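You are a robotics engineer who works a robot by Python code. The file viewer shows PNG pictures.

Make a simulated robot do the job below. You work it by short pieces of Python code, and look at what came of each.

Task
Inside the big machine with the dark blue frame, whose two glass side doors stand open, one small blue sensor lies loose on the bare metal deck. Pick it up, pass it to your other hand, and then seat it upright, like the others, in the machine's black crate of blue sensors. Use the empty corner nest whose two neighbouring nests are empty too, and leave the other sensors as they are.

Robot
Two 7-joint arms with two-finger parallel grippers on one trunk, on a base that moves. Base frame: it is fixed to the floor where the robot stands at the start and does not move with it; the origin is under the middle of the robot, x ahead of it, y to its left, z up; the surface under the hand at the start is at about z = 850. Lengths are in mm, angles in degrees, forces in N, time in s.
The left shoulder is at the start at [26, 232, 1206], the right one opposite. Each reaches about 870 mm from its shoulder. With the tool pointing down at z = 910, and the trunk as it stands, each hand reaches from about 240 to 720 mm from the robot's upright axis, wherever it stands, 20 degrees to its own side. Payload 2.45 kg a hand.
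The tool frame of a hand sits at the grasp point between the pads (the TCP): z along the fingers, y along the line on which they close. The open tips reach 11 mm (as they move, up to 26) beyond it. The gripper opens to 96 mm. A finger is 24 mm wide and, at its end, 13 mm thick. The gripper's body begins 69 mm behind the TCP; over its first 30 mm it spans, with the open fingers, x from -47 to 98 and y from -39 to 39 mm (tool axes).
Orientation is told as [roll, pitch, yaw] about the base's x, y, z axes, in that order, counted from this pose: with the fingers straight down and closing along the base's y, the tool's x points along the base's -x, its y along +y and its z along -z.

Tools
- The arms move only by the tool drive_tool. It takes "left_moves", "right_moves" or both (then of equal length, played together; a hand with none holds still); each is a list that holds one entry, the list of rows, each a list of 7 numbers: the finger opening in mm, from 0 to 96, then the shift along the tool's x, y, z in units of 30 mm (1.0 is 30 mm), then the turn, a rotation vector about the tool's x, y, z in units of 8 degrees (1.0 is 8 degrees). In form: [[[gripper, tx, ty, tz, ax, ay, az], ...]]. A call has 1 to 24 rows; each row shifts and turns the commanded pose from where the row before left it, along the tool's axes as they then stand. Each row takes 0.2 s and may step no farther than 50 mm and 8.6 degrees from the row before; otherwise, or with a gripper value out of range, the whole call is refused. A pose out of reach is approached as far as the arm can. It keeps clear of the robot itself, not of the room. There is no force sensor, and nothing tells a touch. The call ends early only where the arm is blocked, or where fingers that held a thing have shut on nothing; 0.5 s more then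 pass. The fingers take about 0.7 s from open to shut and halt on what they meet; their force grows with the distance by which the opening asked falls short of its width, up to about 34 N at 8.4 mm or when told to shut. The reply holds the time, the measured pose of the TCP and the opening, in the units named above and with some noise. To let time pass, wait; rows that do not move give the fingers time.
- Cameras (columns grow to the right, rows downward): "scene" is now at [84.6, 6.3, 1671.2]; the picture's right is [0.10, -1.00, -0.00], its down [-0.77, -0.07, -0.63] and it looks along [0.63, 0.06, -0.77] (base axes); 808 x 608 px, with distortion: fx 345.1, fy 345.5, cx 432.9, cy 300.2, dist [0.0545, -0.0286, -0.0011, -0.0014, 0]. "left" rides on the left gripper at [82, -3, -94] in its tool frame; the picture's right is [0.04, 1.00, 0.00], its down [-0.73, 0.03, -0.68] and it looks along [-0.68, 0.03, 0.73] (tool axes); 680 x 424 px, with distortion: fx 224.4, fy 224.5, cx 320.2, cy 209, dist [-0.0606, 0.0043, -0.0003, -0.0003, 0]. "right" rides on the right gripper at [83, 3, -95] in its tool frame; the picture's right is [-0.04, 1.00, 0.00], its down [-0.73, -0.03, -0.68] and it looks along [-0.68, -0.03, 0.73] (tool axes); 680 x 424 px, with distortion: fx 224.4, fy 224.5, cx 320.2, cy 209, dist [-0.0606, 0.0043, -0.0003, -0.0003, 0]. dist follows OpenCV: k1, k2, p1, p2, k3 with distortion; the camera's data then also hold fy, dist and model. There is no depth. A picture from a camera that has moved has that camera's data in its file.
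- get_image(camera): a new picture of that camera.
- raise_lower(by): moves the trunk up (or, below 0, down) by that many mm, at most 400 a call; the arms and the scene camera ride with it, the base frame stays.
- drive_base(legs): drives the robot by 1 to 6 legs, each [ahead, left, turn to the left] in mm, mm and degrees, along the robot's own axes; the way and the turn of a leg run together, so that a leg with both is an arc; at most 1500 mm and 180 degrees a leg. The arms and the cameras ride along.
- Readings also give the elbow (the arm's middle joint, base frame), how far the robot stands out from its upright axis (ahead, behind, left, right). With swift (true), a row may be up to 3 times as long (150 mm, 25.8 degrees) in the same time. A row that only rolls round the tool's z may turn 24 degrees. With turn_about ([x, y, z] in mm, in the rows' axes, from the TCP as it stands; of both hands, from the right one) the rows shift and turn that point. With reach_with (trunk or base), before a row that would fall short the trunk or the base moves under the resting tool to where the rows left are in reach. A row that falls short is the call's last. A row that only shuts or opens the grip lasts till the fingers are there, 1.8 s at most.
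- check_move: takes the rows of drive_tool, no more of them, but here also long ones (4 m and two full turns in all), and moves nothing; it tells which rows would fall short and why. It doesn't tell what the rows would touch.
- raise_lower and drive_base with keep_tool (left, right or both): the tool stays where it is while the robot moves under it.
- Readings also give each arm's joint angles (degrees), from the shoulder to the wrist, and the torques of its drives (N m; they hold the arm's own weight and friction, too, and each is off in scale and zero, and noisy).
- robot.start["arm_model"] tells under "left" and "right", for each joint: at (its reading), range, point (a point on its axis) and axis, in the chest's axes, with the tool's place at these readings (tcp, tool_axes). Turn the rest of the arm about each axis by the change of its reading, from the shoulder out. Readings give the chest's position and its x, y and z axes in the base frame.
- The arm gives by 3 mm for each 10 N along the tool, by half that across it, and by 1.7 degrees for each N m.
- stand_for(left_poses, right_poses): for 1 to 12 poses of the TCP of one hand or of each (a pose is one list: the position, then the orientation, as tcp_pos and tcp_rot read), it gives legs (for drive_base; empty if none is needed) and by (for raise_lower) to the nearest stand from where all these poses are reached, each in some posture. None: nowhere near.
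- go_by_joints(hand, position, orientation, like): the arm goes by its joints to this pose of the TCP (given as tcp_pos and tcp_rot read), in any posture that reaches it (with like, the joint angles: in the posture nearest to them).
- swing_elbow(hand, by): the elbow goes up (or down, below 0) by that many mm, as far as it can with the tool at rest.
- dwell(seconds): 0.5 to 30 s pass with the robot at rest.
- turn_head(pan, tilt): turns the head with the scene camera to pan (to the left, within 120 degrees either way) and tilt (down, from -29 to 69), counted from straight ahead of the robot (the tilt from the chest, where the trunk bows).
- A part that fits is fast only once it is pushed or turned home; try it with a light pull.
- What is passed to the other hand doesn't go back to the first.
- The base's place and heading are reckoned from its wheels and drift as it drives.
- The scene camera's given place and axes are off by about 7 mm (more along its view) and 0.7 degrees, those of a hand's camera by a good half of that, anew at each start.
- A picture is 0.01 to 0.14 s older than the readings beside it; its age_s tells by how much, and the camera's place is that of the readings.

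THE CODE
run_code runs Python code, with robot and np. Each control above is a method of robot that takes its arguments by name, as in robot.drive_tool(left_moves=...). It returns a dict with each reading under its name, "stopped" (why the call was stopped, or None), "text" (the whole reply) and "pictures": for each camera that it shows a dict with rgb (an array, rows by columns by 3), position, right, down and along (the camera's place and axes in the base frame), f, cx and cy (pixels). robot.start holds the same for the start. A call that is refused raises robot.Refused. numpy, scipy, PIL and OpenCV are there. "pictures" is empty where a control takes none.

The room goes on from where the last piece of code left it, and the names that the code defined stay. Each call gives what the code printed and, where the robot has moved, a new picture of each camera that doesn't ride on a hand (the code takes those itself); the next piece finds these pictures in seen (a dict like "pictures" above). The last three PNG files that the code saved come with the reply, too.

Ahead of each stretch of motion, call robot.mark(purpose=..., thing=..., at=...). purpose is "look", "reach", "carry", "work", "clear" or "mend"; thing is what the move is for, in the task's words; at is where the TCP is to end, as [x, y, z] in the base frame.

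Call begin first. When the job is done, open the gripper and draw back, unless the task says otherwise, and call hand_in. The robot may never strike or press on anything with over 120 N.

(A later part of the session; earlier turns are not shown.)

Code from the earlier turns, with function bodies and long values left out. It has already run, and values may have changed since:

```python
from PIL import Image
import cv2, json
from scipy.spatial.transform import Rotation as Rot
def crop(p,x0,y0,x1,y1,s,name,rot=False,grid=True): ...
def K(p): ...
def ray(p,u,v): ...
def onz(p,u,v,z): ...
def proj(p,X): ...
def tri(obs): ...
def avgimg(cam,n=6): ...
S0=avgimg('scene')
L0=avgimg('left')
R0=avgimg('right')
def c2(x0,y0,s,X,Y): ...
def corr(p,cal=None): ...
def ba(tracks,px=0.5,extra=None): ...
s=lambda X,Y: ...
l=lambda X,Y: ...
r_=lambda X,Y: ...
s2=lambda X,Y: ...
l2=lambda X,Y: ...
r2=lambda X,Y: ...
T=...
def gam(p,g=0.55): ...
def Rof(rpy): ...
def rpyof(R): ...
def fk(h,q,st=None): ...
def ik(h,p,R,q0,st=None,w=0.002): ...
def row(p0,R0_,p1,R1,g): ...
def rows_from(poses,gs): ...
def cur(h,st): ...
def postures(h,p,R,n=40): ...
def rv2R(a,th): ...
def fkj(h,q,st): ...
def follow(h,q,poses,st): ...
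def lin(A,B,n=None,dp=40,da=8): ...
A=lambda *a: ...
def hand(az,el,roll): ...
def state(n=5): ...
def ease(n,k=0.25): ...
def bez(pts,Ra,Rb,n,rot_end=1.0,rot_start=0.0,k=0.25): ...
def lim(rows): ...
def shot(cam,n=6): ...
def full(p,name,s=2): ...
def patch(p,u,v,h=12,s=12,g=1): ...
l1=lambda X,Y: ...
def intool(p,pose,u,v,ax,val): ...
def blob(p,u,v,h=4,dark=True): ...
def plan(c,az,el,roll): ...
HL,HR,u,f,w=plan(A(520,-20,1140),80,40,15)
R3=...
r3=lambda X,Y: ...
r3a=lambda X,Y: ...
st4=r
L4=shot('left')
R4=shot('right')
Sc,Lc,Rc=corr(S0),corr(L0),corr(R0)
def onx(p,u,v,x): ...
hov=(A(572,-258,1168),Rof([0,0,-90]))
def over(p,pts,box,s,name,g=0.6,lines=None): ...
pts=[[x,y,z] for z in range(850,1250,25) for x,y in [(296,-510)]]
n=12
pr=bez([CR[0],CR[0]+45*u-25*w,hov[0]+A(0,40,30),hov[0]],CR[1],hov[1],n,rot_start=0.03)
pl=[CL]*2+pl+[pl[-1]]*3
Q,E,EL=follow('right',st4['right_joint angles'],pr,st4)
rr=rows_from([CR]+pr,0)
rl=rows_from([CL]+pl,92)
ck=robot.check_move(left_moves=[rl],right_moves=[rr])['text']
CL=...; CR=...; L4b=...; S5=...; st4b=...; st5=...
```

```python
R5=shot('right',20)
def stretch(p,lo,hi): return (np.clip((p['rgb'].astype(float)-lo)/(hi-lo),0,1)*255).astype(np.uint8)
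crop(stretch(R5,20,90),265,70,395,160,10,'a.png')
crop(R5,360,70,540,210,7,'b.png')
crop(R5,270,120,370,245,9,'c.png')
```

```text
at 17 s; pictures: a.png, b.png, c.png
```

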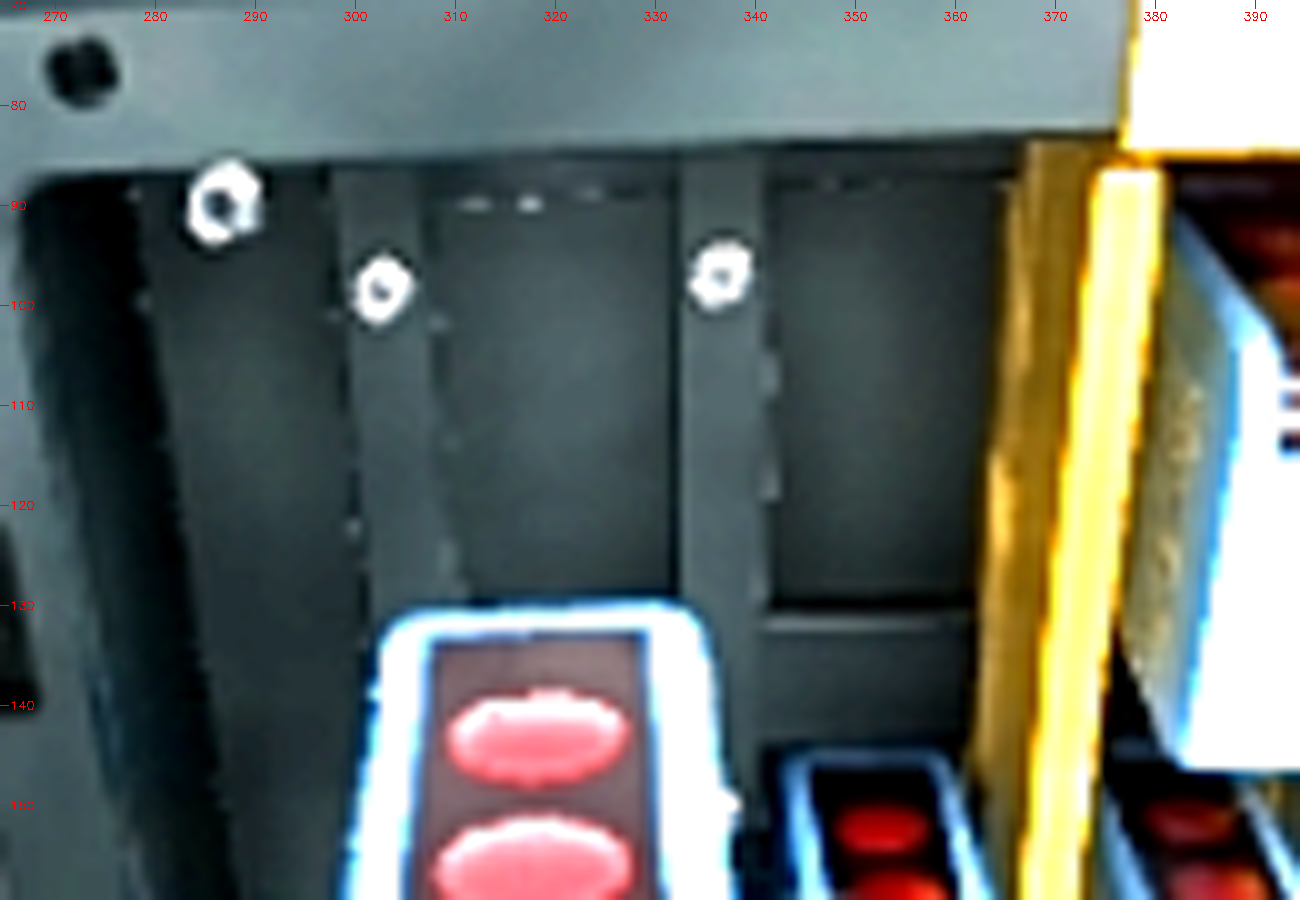

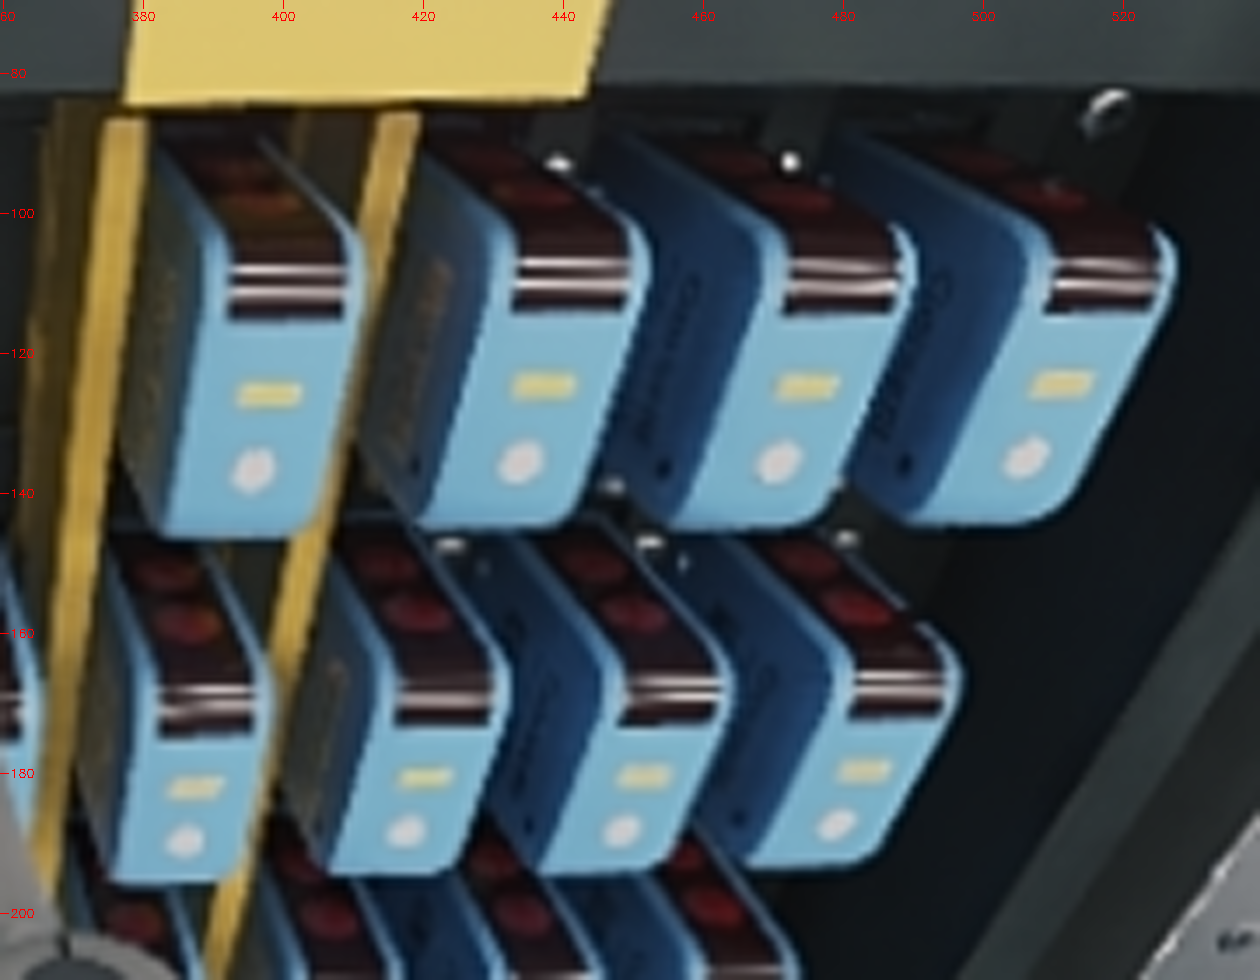

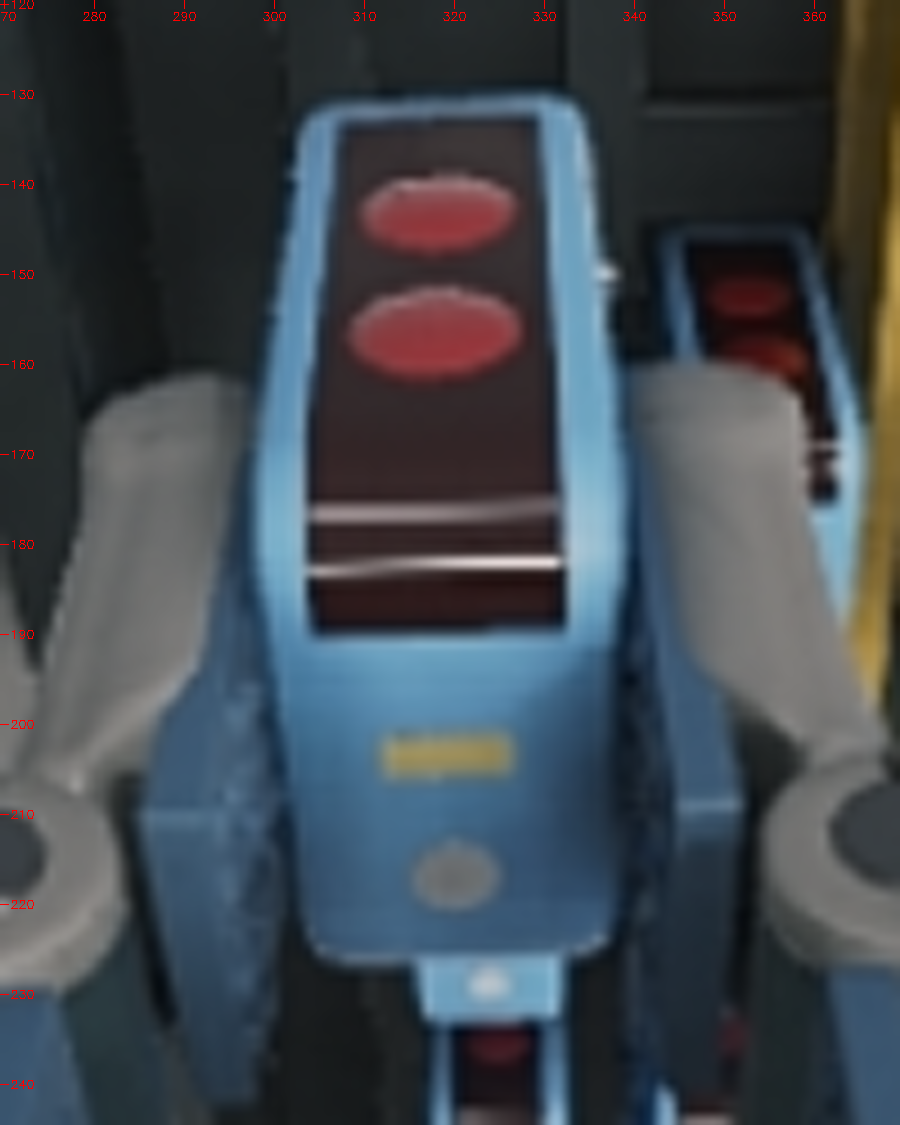

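```python
a5=lambda X,Y:(R5,*c2(265,70,10,X,Y)); b5=lambda X,Y:(R5,*c2(360,70,7,X,Y)); c5=lambda X,Y:(R5,*c2(270,120,9,X,Y))
T2={k:list(v) for k,v in T.items()}
for k,a in {'c1r4':(270,394),'c1r3':(544,386),'c1r2':(807,386),'c1r1':(1063,384),'c2r4':(196,787),'c2r1':(864,771)}.items(): T2[k].append(b5(*a))
T2['c2r3']=[b5(426,778),r3(1000,613)];T2['c2r2']=[b5(644,777),r3(1183,553)]
for k,a,b in [('b14',(254,470),(712,425)),('b13',(521,463),(893,359)),('b12',(779,462),(1072,294)),('b11',(1026,458),(1247,223)),('b24',(185,842),(841,729)),('b23',(406,832),(1021,665)),('b22',(623,831),(1206,605))]:
    T2[k]=[b5(*a),r3(*b)]
T2['b14'].append(blob(R4,592.5,419,4,False)) if False else None
T2['b13'].append(blob(R4,637,404,6,False))
T2['pin16'].append(a5(721,276));T2['pin17']=[a5(383,290),r3(168,365)];T2['h1'].append(a5(82,72));T2['h2'].append(blob(R5,257,99,5))
T2['y3'].append(b5(125,105));T2['y2'].append(b5(587,99))
T2['ps1'].append(blob(R5,208.5,107.3,3));T2['ps2'].append(blob(R5,220,141.3,3))
T2['scr3'].append((R4,333.6,86.7));T2['scr4'].append((R4,576.7,103));T2['scr5'].append((R4,659.3,67.8))
T2['w14a']=[b5(228,322),r3(637,338)];T2['w14b']=[b5(343,319),r3(706,314)]
T2['w13a']=[b5(512,313),r3(812,273)];T2['w13b']=[b5(624,311),r3(884,247)]
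cal,X=ba(T2,0.5);CAL=cal
R5c=corr(R5);PR5=cur('right',st5)
zt=np.mean([X['pin16'][2],X['pin17'][2]])-1;print('plate top',zt)
for nm,a in [('nest FL',(425,207)),('nest FR',(680,195)),('F',(530,204)),('L',(470,595)),('R',(680,595)),('n5 FL',(767,188)),('n5 BL',(767,620)),('n5 BR',(970,617)),('outL',(335,200)),('outL2',(368,600))]:
    print(nm,onz(R5c,*a5(*a)[1:],zt))
R3c=corr(R3)
for nm,a in [('n6 BR',(347,472)),('n6 B',(312,482)),('n5 BL',(393,463)),('n5 B',(485,430)),('n26 FR',(383,540)),('n26 BR',(443,722)),('n6R',(285,320))]:
    print(nm,onz(R3c,*r3(*a)[1:],zt))
for z in [-4,-2,0,2]:
    o={nm:intool(R5c,PR5,*c5(*a)[1:],2,z) for nm,a in [('led',(448,755)),('btn',(456,876)),('wa',(311,635)),('wb',(567,627))]}
    print(z,o,np.linalg.norm(o['wa']-o['wb']),np.linalg.norm((o['wa']+o['wb'])/2-o['btn']))
for k in ['14','13']: print(np.linalg.norm(X['w'+k+'a']-X['w'+k+'b']),np.linalg.norm((X['w'+k+'a']+X['w'+k+'b'])/2-X['b'+k]))
```

```text
scene [-0.38  0.42 -3.08  0.3   0.94  0.58]
left [  3.58   1.82 -11.41   0.1   -0.63   0.28]
right [ 0.55 -1.21  0.15 -0.1  -0.2   0.23]
scr1 [399.99  35.54 850.26] sd [0.7 0.7 1.1] [0.2, 0.4, 0.4, 0.4, 0.2, 0.3]
scr2 [ 523.08 -151.5   845.  ] sd [2.4 1.  4.5] [0.4, 0.3, 0.2]
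scr3 [578.16 246.65 849.66] sd [1.4 2.1 2.8] [0.6, 0.3, 0.8, 1.1]
sw1 [379.06 204.32 866.35] sd [1.1 1.7 2.6] [0.4, 0.5, 0.0]
sw2 [379.51 293.77 865.57] sd [1.1 1.9 2.5] [0.1, 0.1, 0.1]
tip1 [361.53 173.7  849.52] sd [0.8 1.4 2.1] [0.4, 0.6, 0.4, 0.5]
tip2 [362.08 264.07 849.14] sd [1.  1.8 2.6] [0.1, 0.1, 0.1]
senc [609.69 124.41 867.  ] sd [1.  0.8 1.7] [0.4, 0.6, 0.7, 0.4]
c1r4 [ 642.11 -259.71 1063.77] sd [0.9 0.7 1.8] [0.2, 0.3, 0.3, 0.2]
c1r3 [ 679.81 -260.66 1061.39] sd [1.2 0.8 2. ] [0.1, 0.3, 0.1, 0.2]
c1r2 [ 715.83 -261.04 1061.88] sd [1.6 0.9 2.2] [0.2, 0.2, 0.1, 0.1]
c1r1 [ 750.68 -260.45 1063.43] sd [2.  1.  2.3] [0.2, 0.1, 0.2, 0.2]
c2r5 [ 606.04 -322.44 1064.23] sd [0.9 0.9 1.7] [0.2, 0.2, 0.6, 0.2]
c2r4 [ 641.49 -322.78 1064.32] sd [0.9 1.  1.7] [0.0, 0.2, 0.2, 0.2]
c2r1 [ 748.29 -322.55 1065.34] sd [1.8 1.4 2.2] [0.2, 0.5, 0.0, 0.2]
c3r1 [ 749.46 -384.95 1063.28] sd [5.5 2.7 4. ] [0.1, 0.1]
pin16 [ 588.24 -246.44 1013.35] sd [0.7 0.6 1.9] [0.5, 0.4, 0.2, 0.5]
pin26 [ 587.31 -308.2  1015.1 ] sd [0.9 0.9 1.9] [0.5, 0.4, 0.2, 0.4]
ps1 [ 480.51 -229.52 1077.98] sd [0.5 0.4 1.3] [0.1, 0.3, 0.4, 0.1]
ps2 [ 480.28 -259.17 1077.95] sd [0.5 0.4 1.4] [0.2, 0.4, 0.4, 0.4]
h1 [ 533.65 -214.85 1059.06] sd [0.6 0.4 1.5] [0.2, 0.2, 0.3, 0.1]
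h2 [ 516.63 -231.13 1059.57] sd [0.6 0.4 1.4] [0.1, 0.1, 0.3, 0.1]
y1 [ 674.51 -207.14 1059.95] sd [1.4 0.7 2.1] [0.2, 0.1, 0.1]
y2 [ 675.77 -225.48 1059.55] sd [1.2 0.6 2.1] [0.7, 0.4, 0.5, 0.3]
y3 [ 620.65 -225.28 1057.8 ] sd [0.8 0.5 1.8] [0.2, 0.2, 0.3, 0.2]
scr4 [954.58   9.6  849.18] sd [1.8 0.7 1.7] [0.0, 0.2, 0.4, 0.7, 0.8]
hTB [608.78  76.75 870.81] sd [1.  0.9 1.8] [0.1, 0.1, 0.2]
hBB [616.12 117.74 870.82] sd [1.1 0.9 1.8] [0.0, 0.0]
qr [633.66  95.07 868.86] sd [1.1 1.2 2.4] [0.1, 0.3]
scr5 [1116.61    8.67  848.12] sd [7.7 1.5 5.8] [0.7, 0.6, 0.4, 0.9]
c2r3 [ 678.98 -324.01 1062.02] sd [5.4 7.6 9.7] [0.0, 0.0]
c2r2 [ 713.93 -324.15 1063.35] sd [ 9.7 10.7 13.7] [0.1, 0.1]
b14 [ 641.43 -269.53 1064.96] sd [1.9 2.5 4.6] [0.0, 0.0]
b13 [ 677.79 -268.98 1066.01] sd [1.1 1.1 1.6] [0.6, 0.6, 1.1]
b12 [ 714.69 -270.91 1063.75] sd [4.4 3.3 6.1] [0.1, 0.1]
b11 [ 751.84 -271.66 1062.22] sd [5.1 3.1 5.9] [0.0, 0.0]
b24 [ 640.52 -331.14 1067.02] sd [2.7 5.6 6.7] [0.1, 0.1]
b23 [ 676.03 -330.93 1066.7 ] sd [ 5.7  8.5 10.2] [0.1, 0.1]
b22 [ 717.12 -338.47 1058.95] sd [12.5 14.7 17.7] [0.1, 0.1]
pin17 [ 552.47 -246.96 1011.95] sd [0.6 1.4 4.1] [0.0, 0.0]
w14a [ 635.09 -249.47 1064.43] sd [1.5 1.8 4. ] [0.2, 0.3]
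w14b [ 650.28 -250.43 1062.43] sd [1.9 1.9 4.3] [0.1, 0.1]
w13a [ 672.36 -250.38 1061.97] sd [2.5 2.  4.6] [0.1, 0.1]
w13b [ 686.28 -249.91 1063.31] sd [2.8 2.1 4.8] [0.2, 0.2]
plate top 1011.6504464073362
nest FL [ 557.63 -239.01 1011.65]
nest FR [ 584.22 -239.13 1011.65]
F [ 568.59 -239.27 1011.65]
L [ 559.18 -281.33 1011.65]
R [ 583.55 -282.49 1011.65]
n5 FL [ 593.26 -238.84 1011.65]
n5 BL [ 593.69 -285.99 1011.65]
n5 BR [ 617.46 -286.62 1011.65]
outL [ 548.32 -237.82 1011.65]
outL2 [ 547.26 -281.32 1011.65]
n6 BR [ 582.39 -284.68 1011.65]
n6 B [ 573.73 -284.4  1011.65]
n5 BL [ 593.29 -286.01 1011.65]
n5 B [ 616.27 -285.45 1011.65]
n26 FR [ 583.98 -302.62 1011.65]
n26 BR [ 580.59 -348.15 1011.65]
n6R [ 583.09 -245.73 1011.65]
-4 {'led': array([ 4.36, -0.62, -4.  ]), 'btn': array([-5.84, -0.62, -4.  ]), 'wa': array([13.78, -7.93, -4.  ]), 'wb': array([13.68,  6.57, -4.  ])} 14.507577712394427 19.57692381242572
-2 {'led': array([ 2.59, -0.71, -2.  ]), 'btn': array([-7.83, -0.71, -2.  ]), 'wa': array([12.23, -8.19, -2.  ]), 'wb': array([12.12,  6.64, -2.  ])} 14.828407423497861 20.009860236103687
0 {'led': array([ 0.83, -0.8 ,  0.  ]), 'btn': array([-9.82, -0.8 ,  0.  ]), 'wa': array([10.67, -8.44,  0.  ]), 'wb': array([10.57,  6.71,  0.  ])} 15.149237134601291 20.442796659781674
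2 {'led': array([-0.93, -0.9 ,  2.  ]), 'btn': array([-11.81,  -0.89,   2.  ]), 'wa': array([ 9.12, -8.7 ,  2.  ]), 'wb': array([9.01, 6.77, 2.  ])} 15.470066845704723 20.875733083459647
15.34959190492094 19.672331133156714
13.996445954571627 19.204060848394846
at 17 s; pictures: none, as the robot has not moved
```

```python
for stx,Lx in [(st4,L4),(st4b,L4b)]:
    PLx,PRx=cur('left',stx),cur('right',stx)
    print('rel rot',np.degrees(Rot.from_matrix(PRx[1].T@PLx[1]@(HL[1].T@HR[1])).as_rotvec()))
    for nm,a in [('hBB',(299,155)),('hBF',(347,156))]:
        b=blob(Lx,*a);Y=intool(corr(Lx),PRx,*b[1:],1,-11);print(nm,np.round(b[1:],2),Y,PLx[1].T@(PRx[0]+PRx[1]@Y-PLx[0]))
crop(gam(L4b,.7),270,115,380,275,7,'a.png')
print([intool(R5c,PR5,*c5(*a)[1:],2,52.5) for a in [(340,100),(540,92)]])
crop(gam(S5,.7),535,250,635,345,11,'b.png')
```

```text
rel rot [-0.28 -0.06 -0.06]
hBB [299.07 154.32] [-13.32 -11.    47.61] [ 27.87 -11.17   7.1 ]
hBF [346.6  155.81] [ 12.65 -11.    47.55] [27.77 14.8   7.13]
rel rot [-0.3   0.34  0.04]
hBB [299.73 153.33] [-11.28 -11.    48.62] [29.16 -9.27  7.77]
hBF [346.75 154.71] [ 15.03 -11.    48.55] [29.25 17.04  7.75]
[array([20.69, -8.13, 52.5 ]), array([20.62,  6.95, 52.5 ])]
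at 17 s; pictures: a.png, b.png
```

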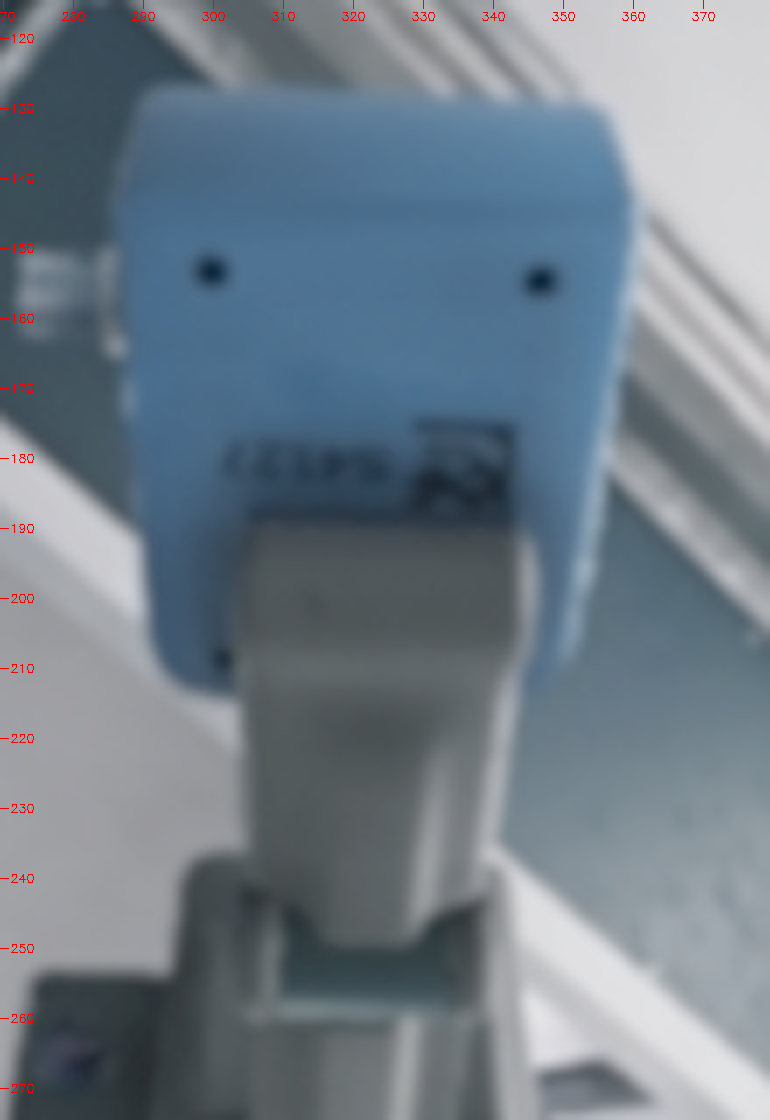

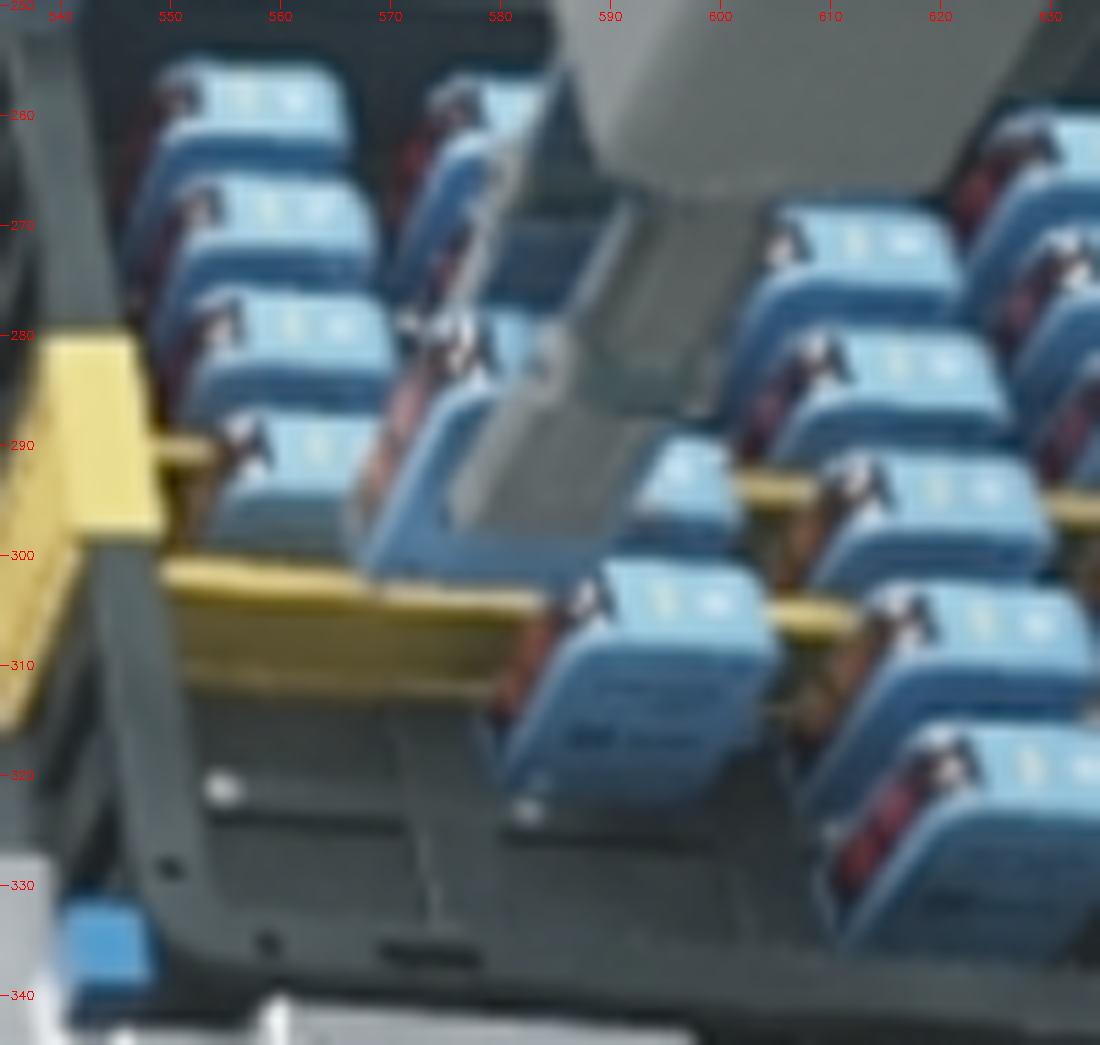

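```python
tg=A(571.8,-261.2,1076)
d=tg-PR5[0]
pr=bez([CR[0],CR[0]+A(d[0],d[1],d[2]/2),CR[0]+d],CR[1],CR[1],7)
rr=rows_from([CR]+pr,0)
ck=robot.check_move(right_moves=[rr+[[0,0,0,0.6,0,0,0]]])['text'];print(ck)
if ck.startswith('every'):
    robot.mark(purpose='carry',thing='blue sensor, to the empty corner nest',at=[572,-261,1061])
    r=robot.drive_tool(right_moves=[rr]);print(r['text']);st6=r;CR=pr[-1]
    S6=shot('scene',10);R6=shot('right',16);full(R6,'a.png')
    crop(gam(R6,.55),250,100,400,240,8,'b.png');crop(gam(S6,.6),535,280,615,345,14,'c.png')
```

```text
every row is in reach
time: 19.0
left_tcp_pos: [474.1, 44.4, 1151.2]
left_tcp_rot: [75.0, -39.8, -100.3]
left_finger_gap: 91.8
left_joint angles: [85.4, 40.0, -86.5, 140.8, 8.4, -81.5, 35.7]
left_joint torques: [13.29, -0.2, 9.94, -0.62, -1.1, -0.08, 0.06]
left_elbow: [307.9, 430.5, 1174.0]
right_tcp_pos: [572.3, -258.0, 1076.9]
right_tcp_rot: [-0.1, 0.0, -90.1]
right_finger_gap: 22.1
right_joint angles: [-61.1, 143.5, 58.5, 79.3, -65.9, 80.6, -55.0]
right_joint torques: [27.89, 1.53, 6.84, -4.37, 0.11, 0.21, -0.11]
right_elbow: [292.8, -417.3, 1325.2]
right joints allow a turn about the tool's z of: [230.0, -110.0]
trunk travel left (down, up): [-374.0, 193.0]
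robot x, y, heading: [2.1, 2.2, 0.2]
stands out: [624.0, 276.0, 494.0, 497.0]
chest position: [10.8, -0.7, 1207.1]
chest axes: [[0.9995, 0.0, -0.0331], [0.0, 1.0, 0.0005], [0.0331, -0.0005, 0.9995]]
head pan, tilt: [5.5, 50.5]
at 19 s; pictures: scene, a.png, b.png, c.png
```

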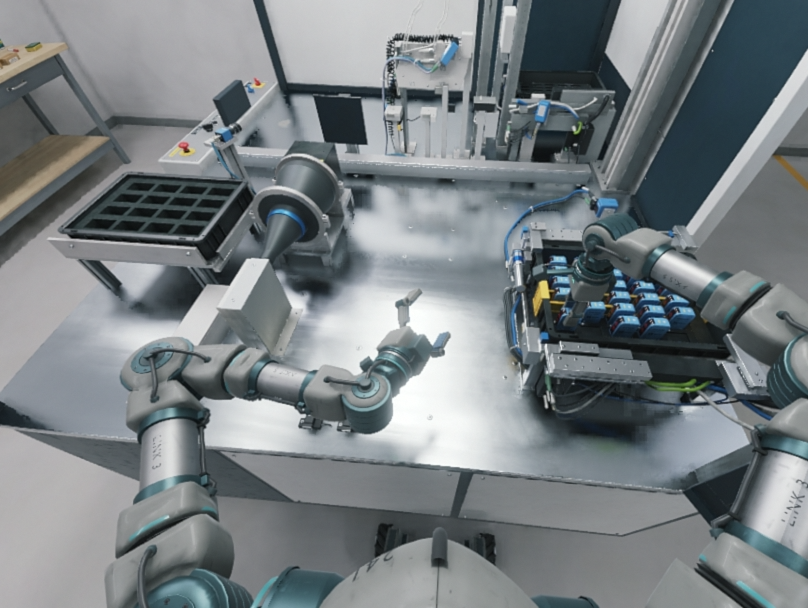

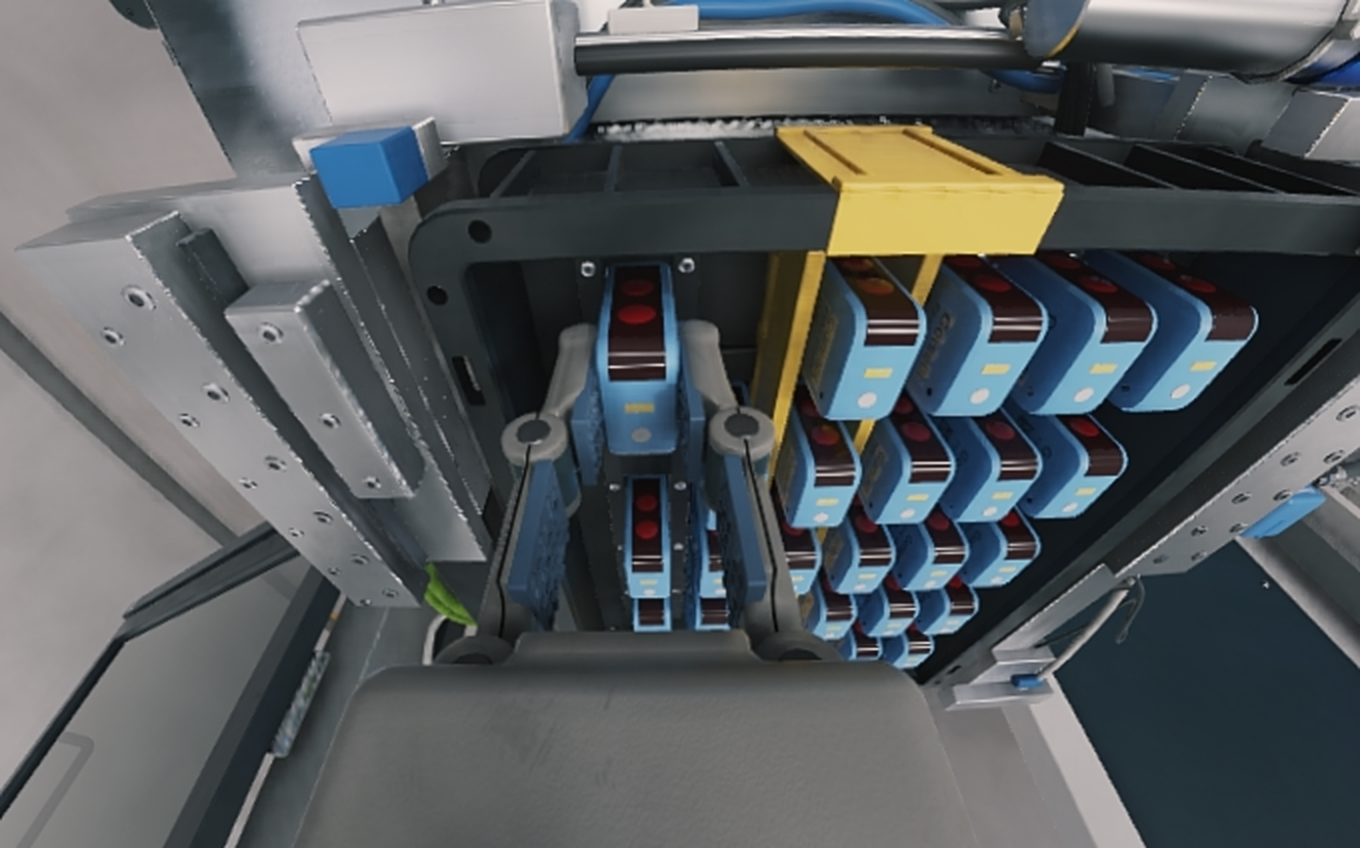

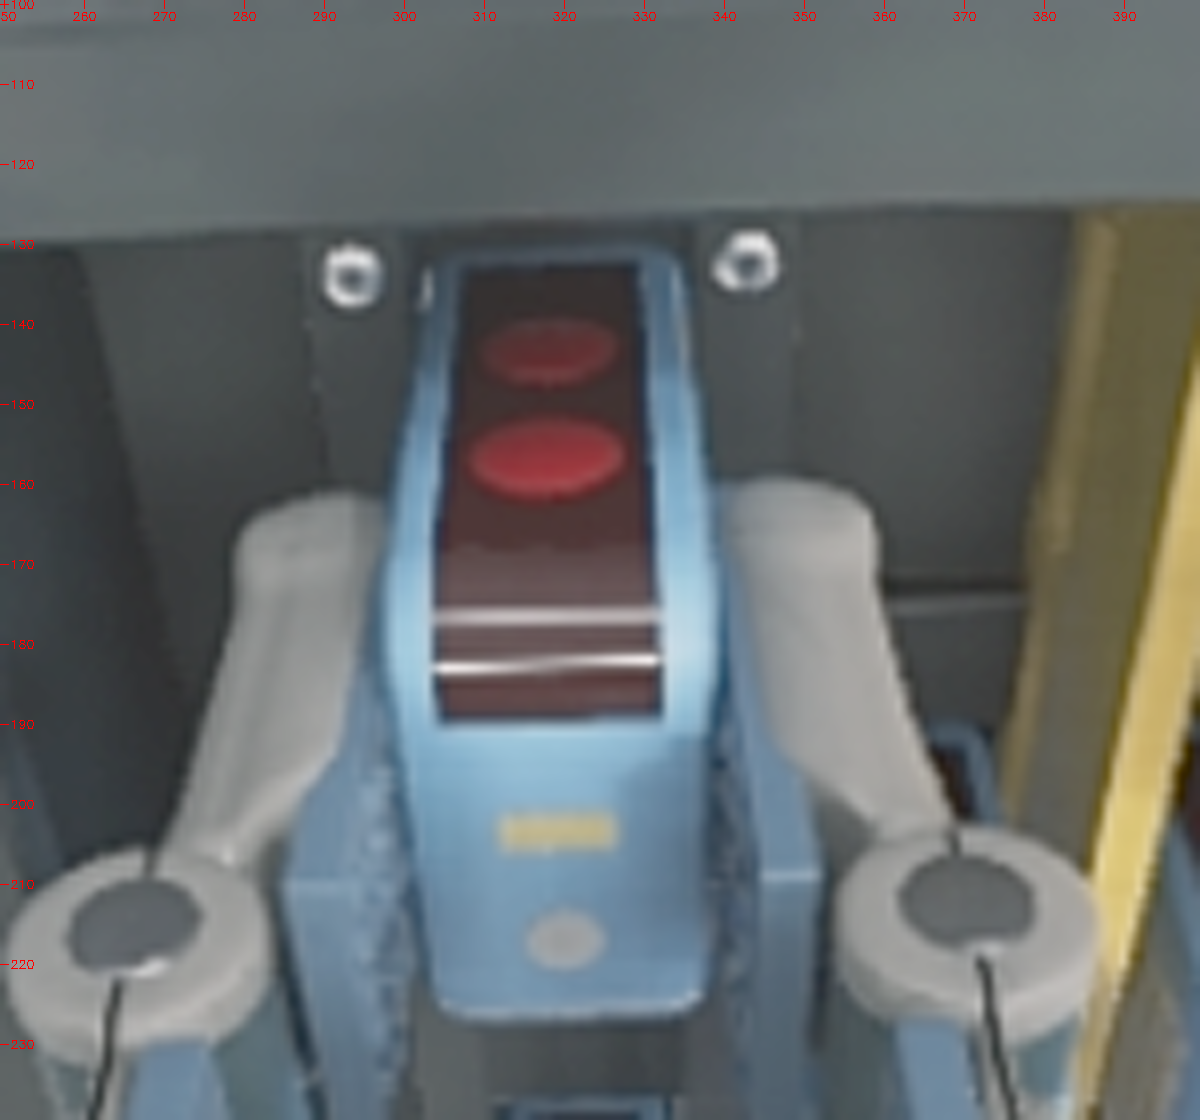

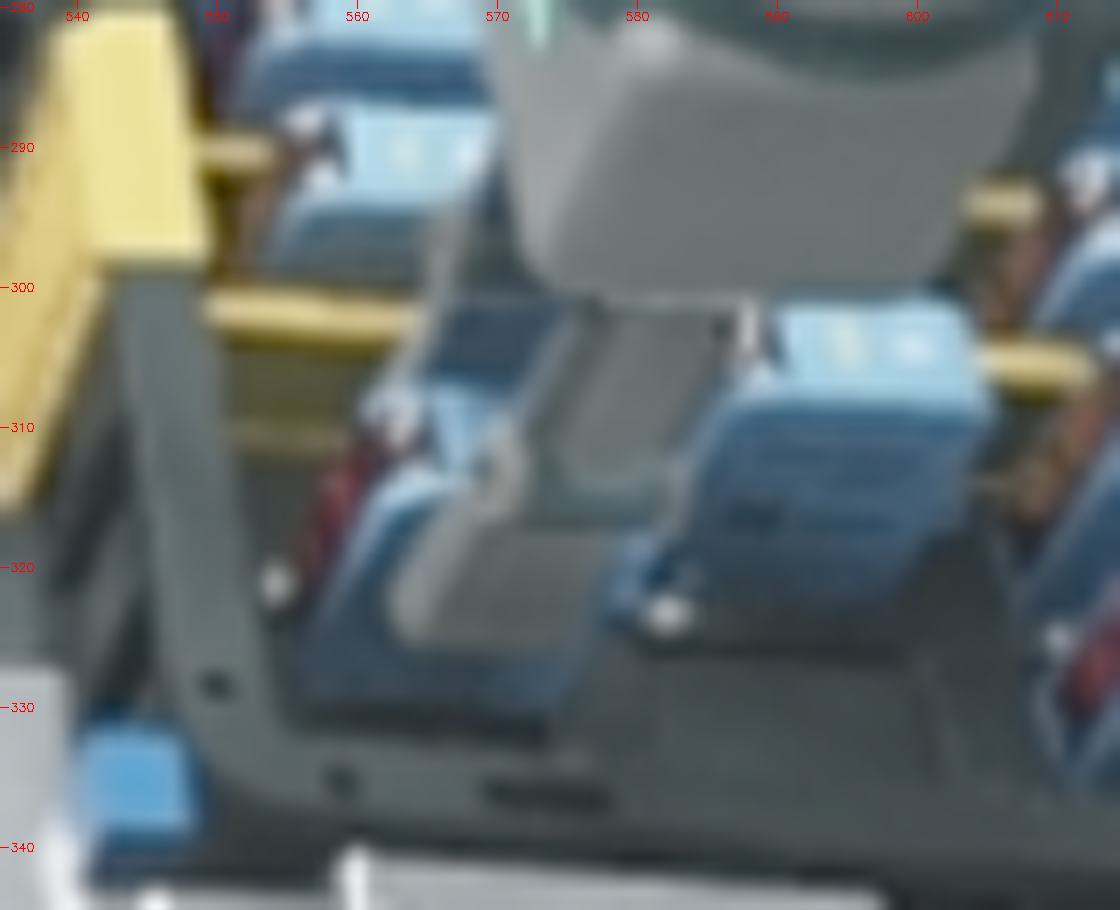

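```python
crop(gam(R6,.7),390,115,560,275,7,'a.png')
crop(gam(R6,.7),500,115,640,275,7,'b.png')
crop(gam(R6,.5),285,220,375,320,11,'c.png')
```

```text
at 19 s; pictures: a.png, b.png, c.png
```

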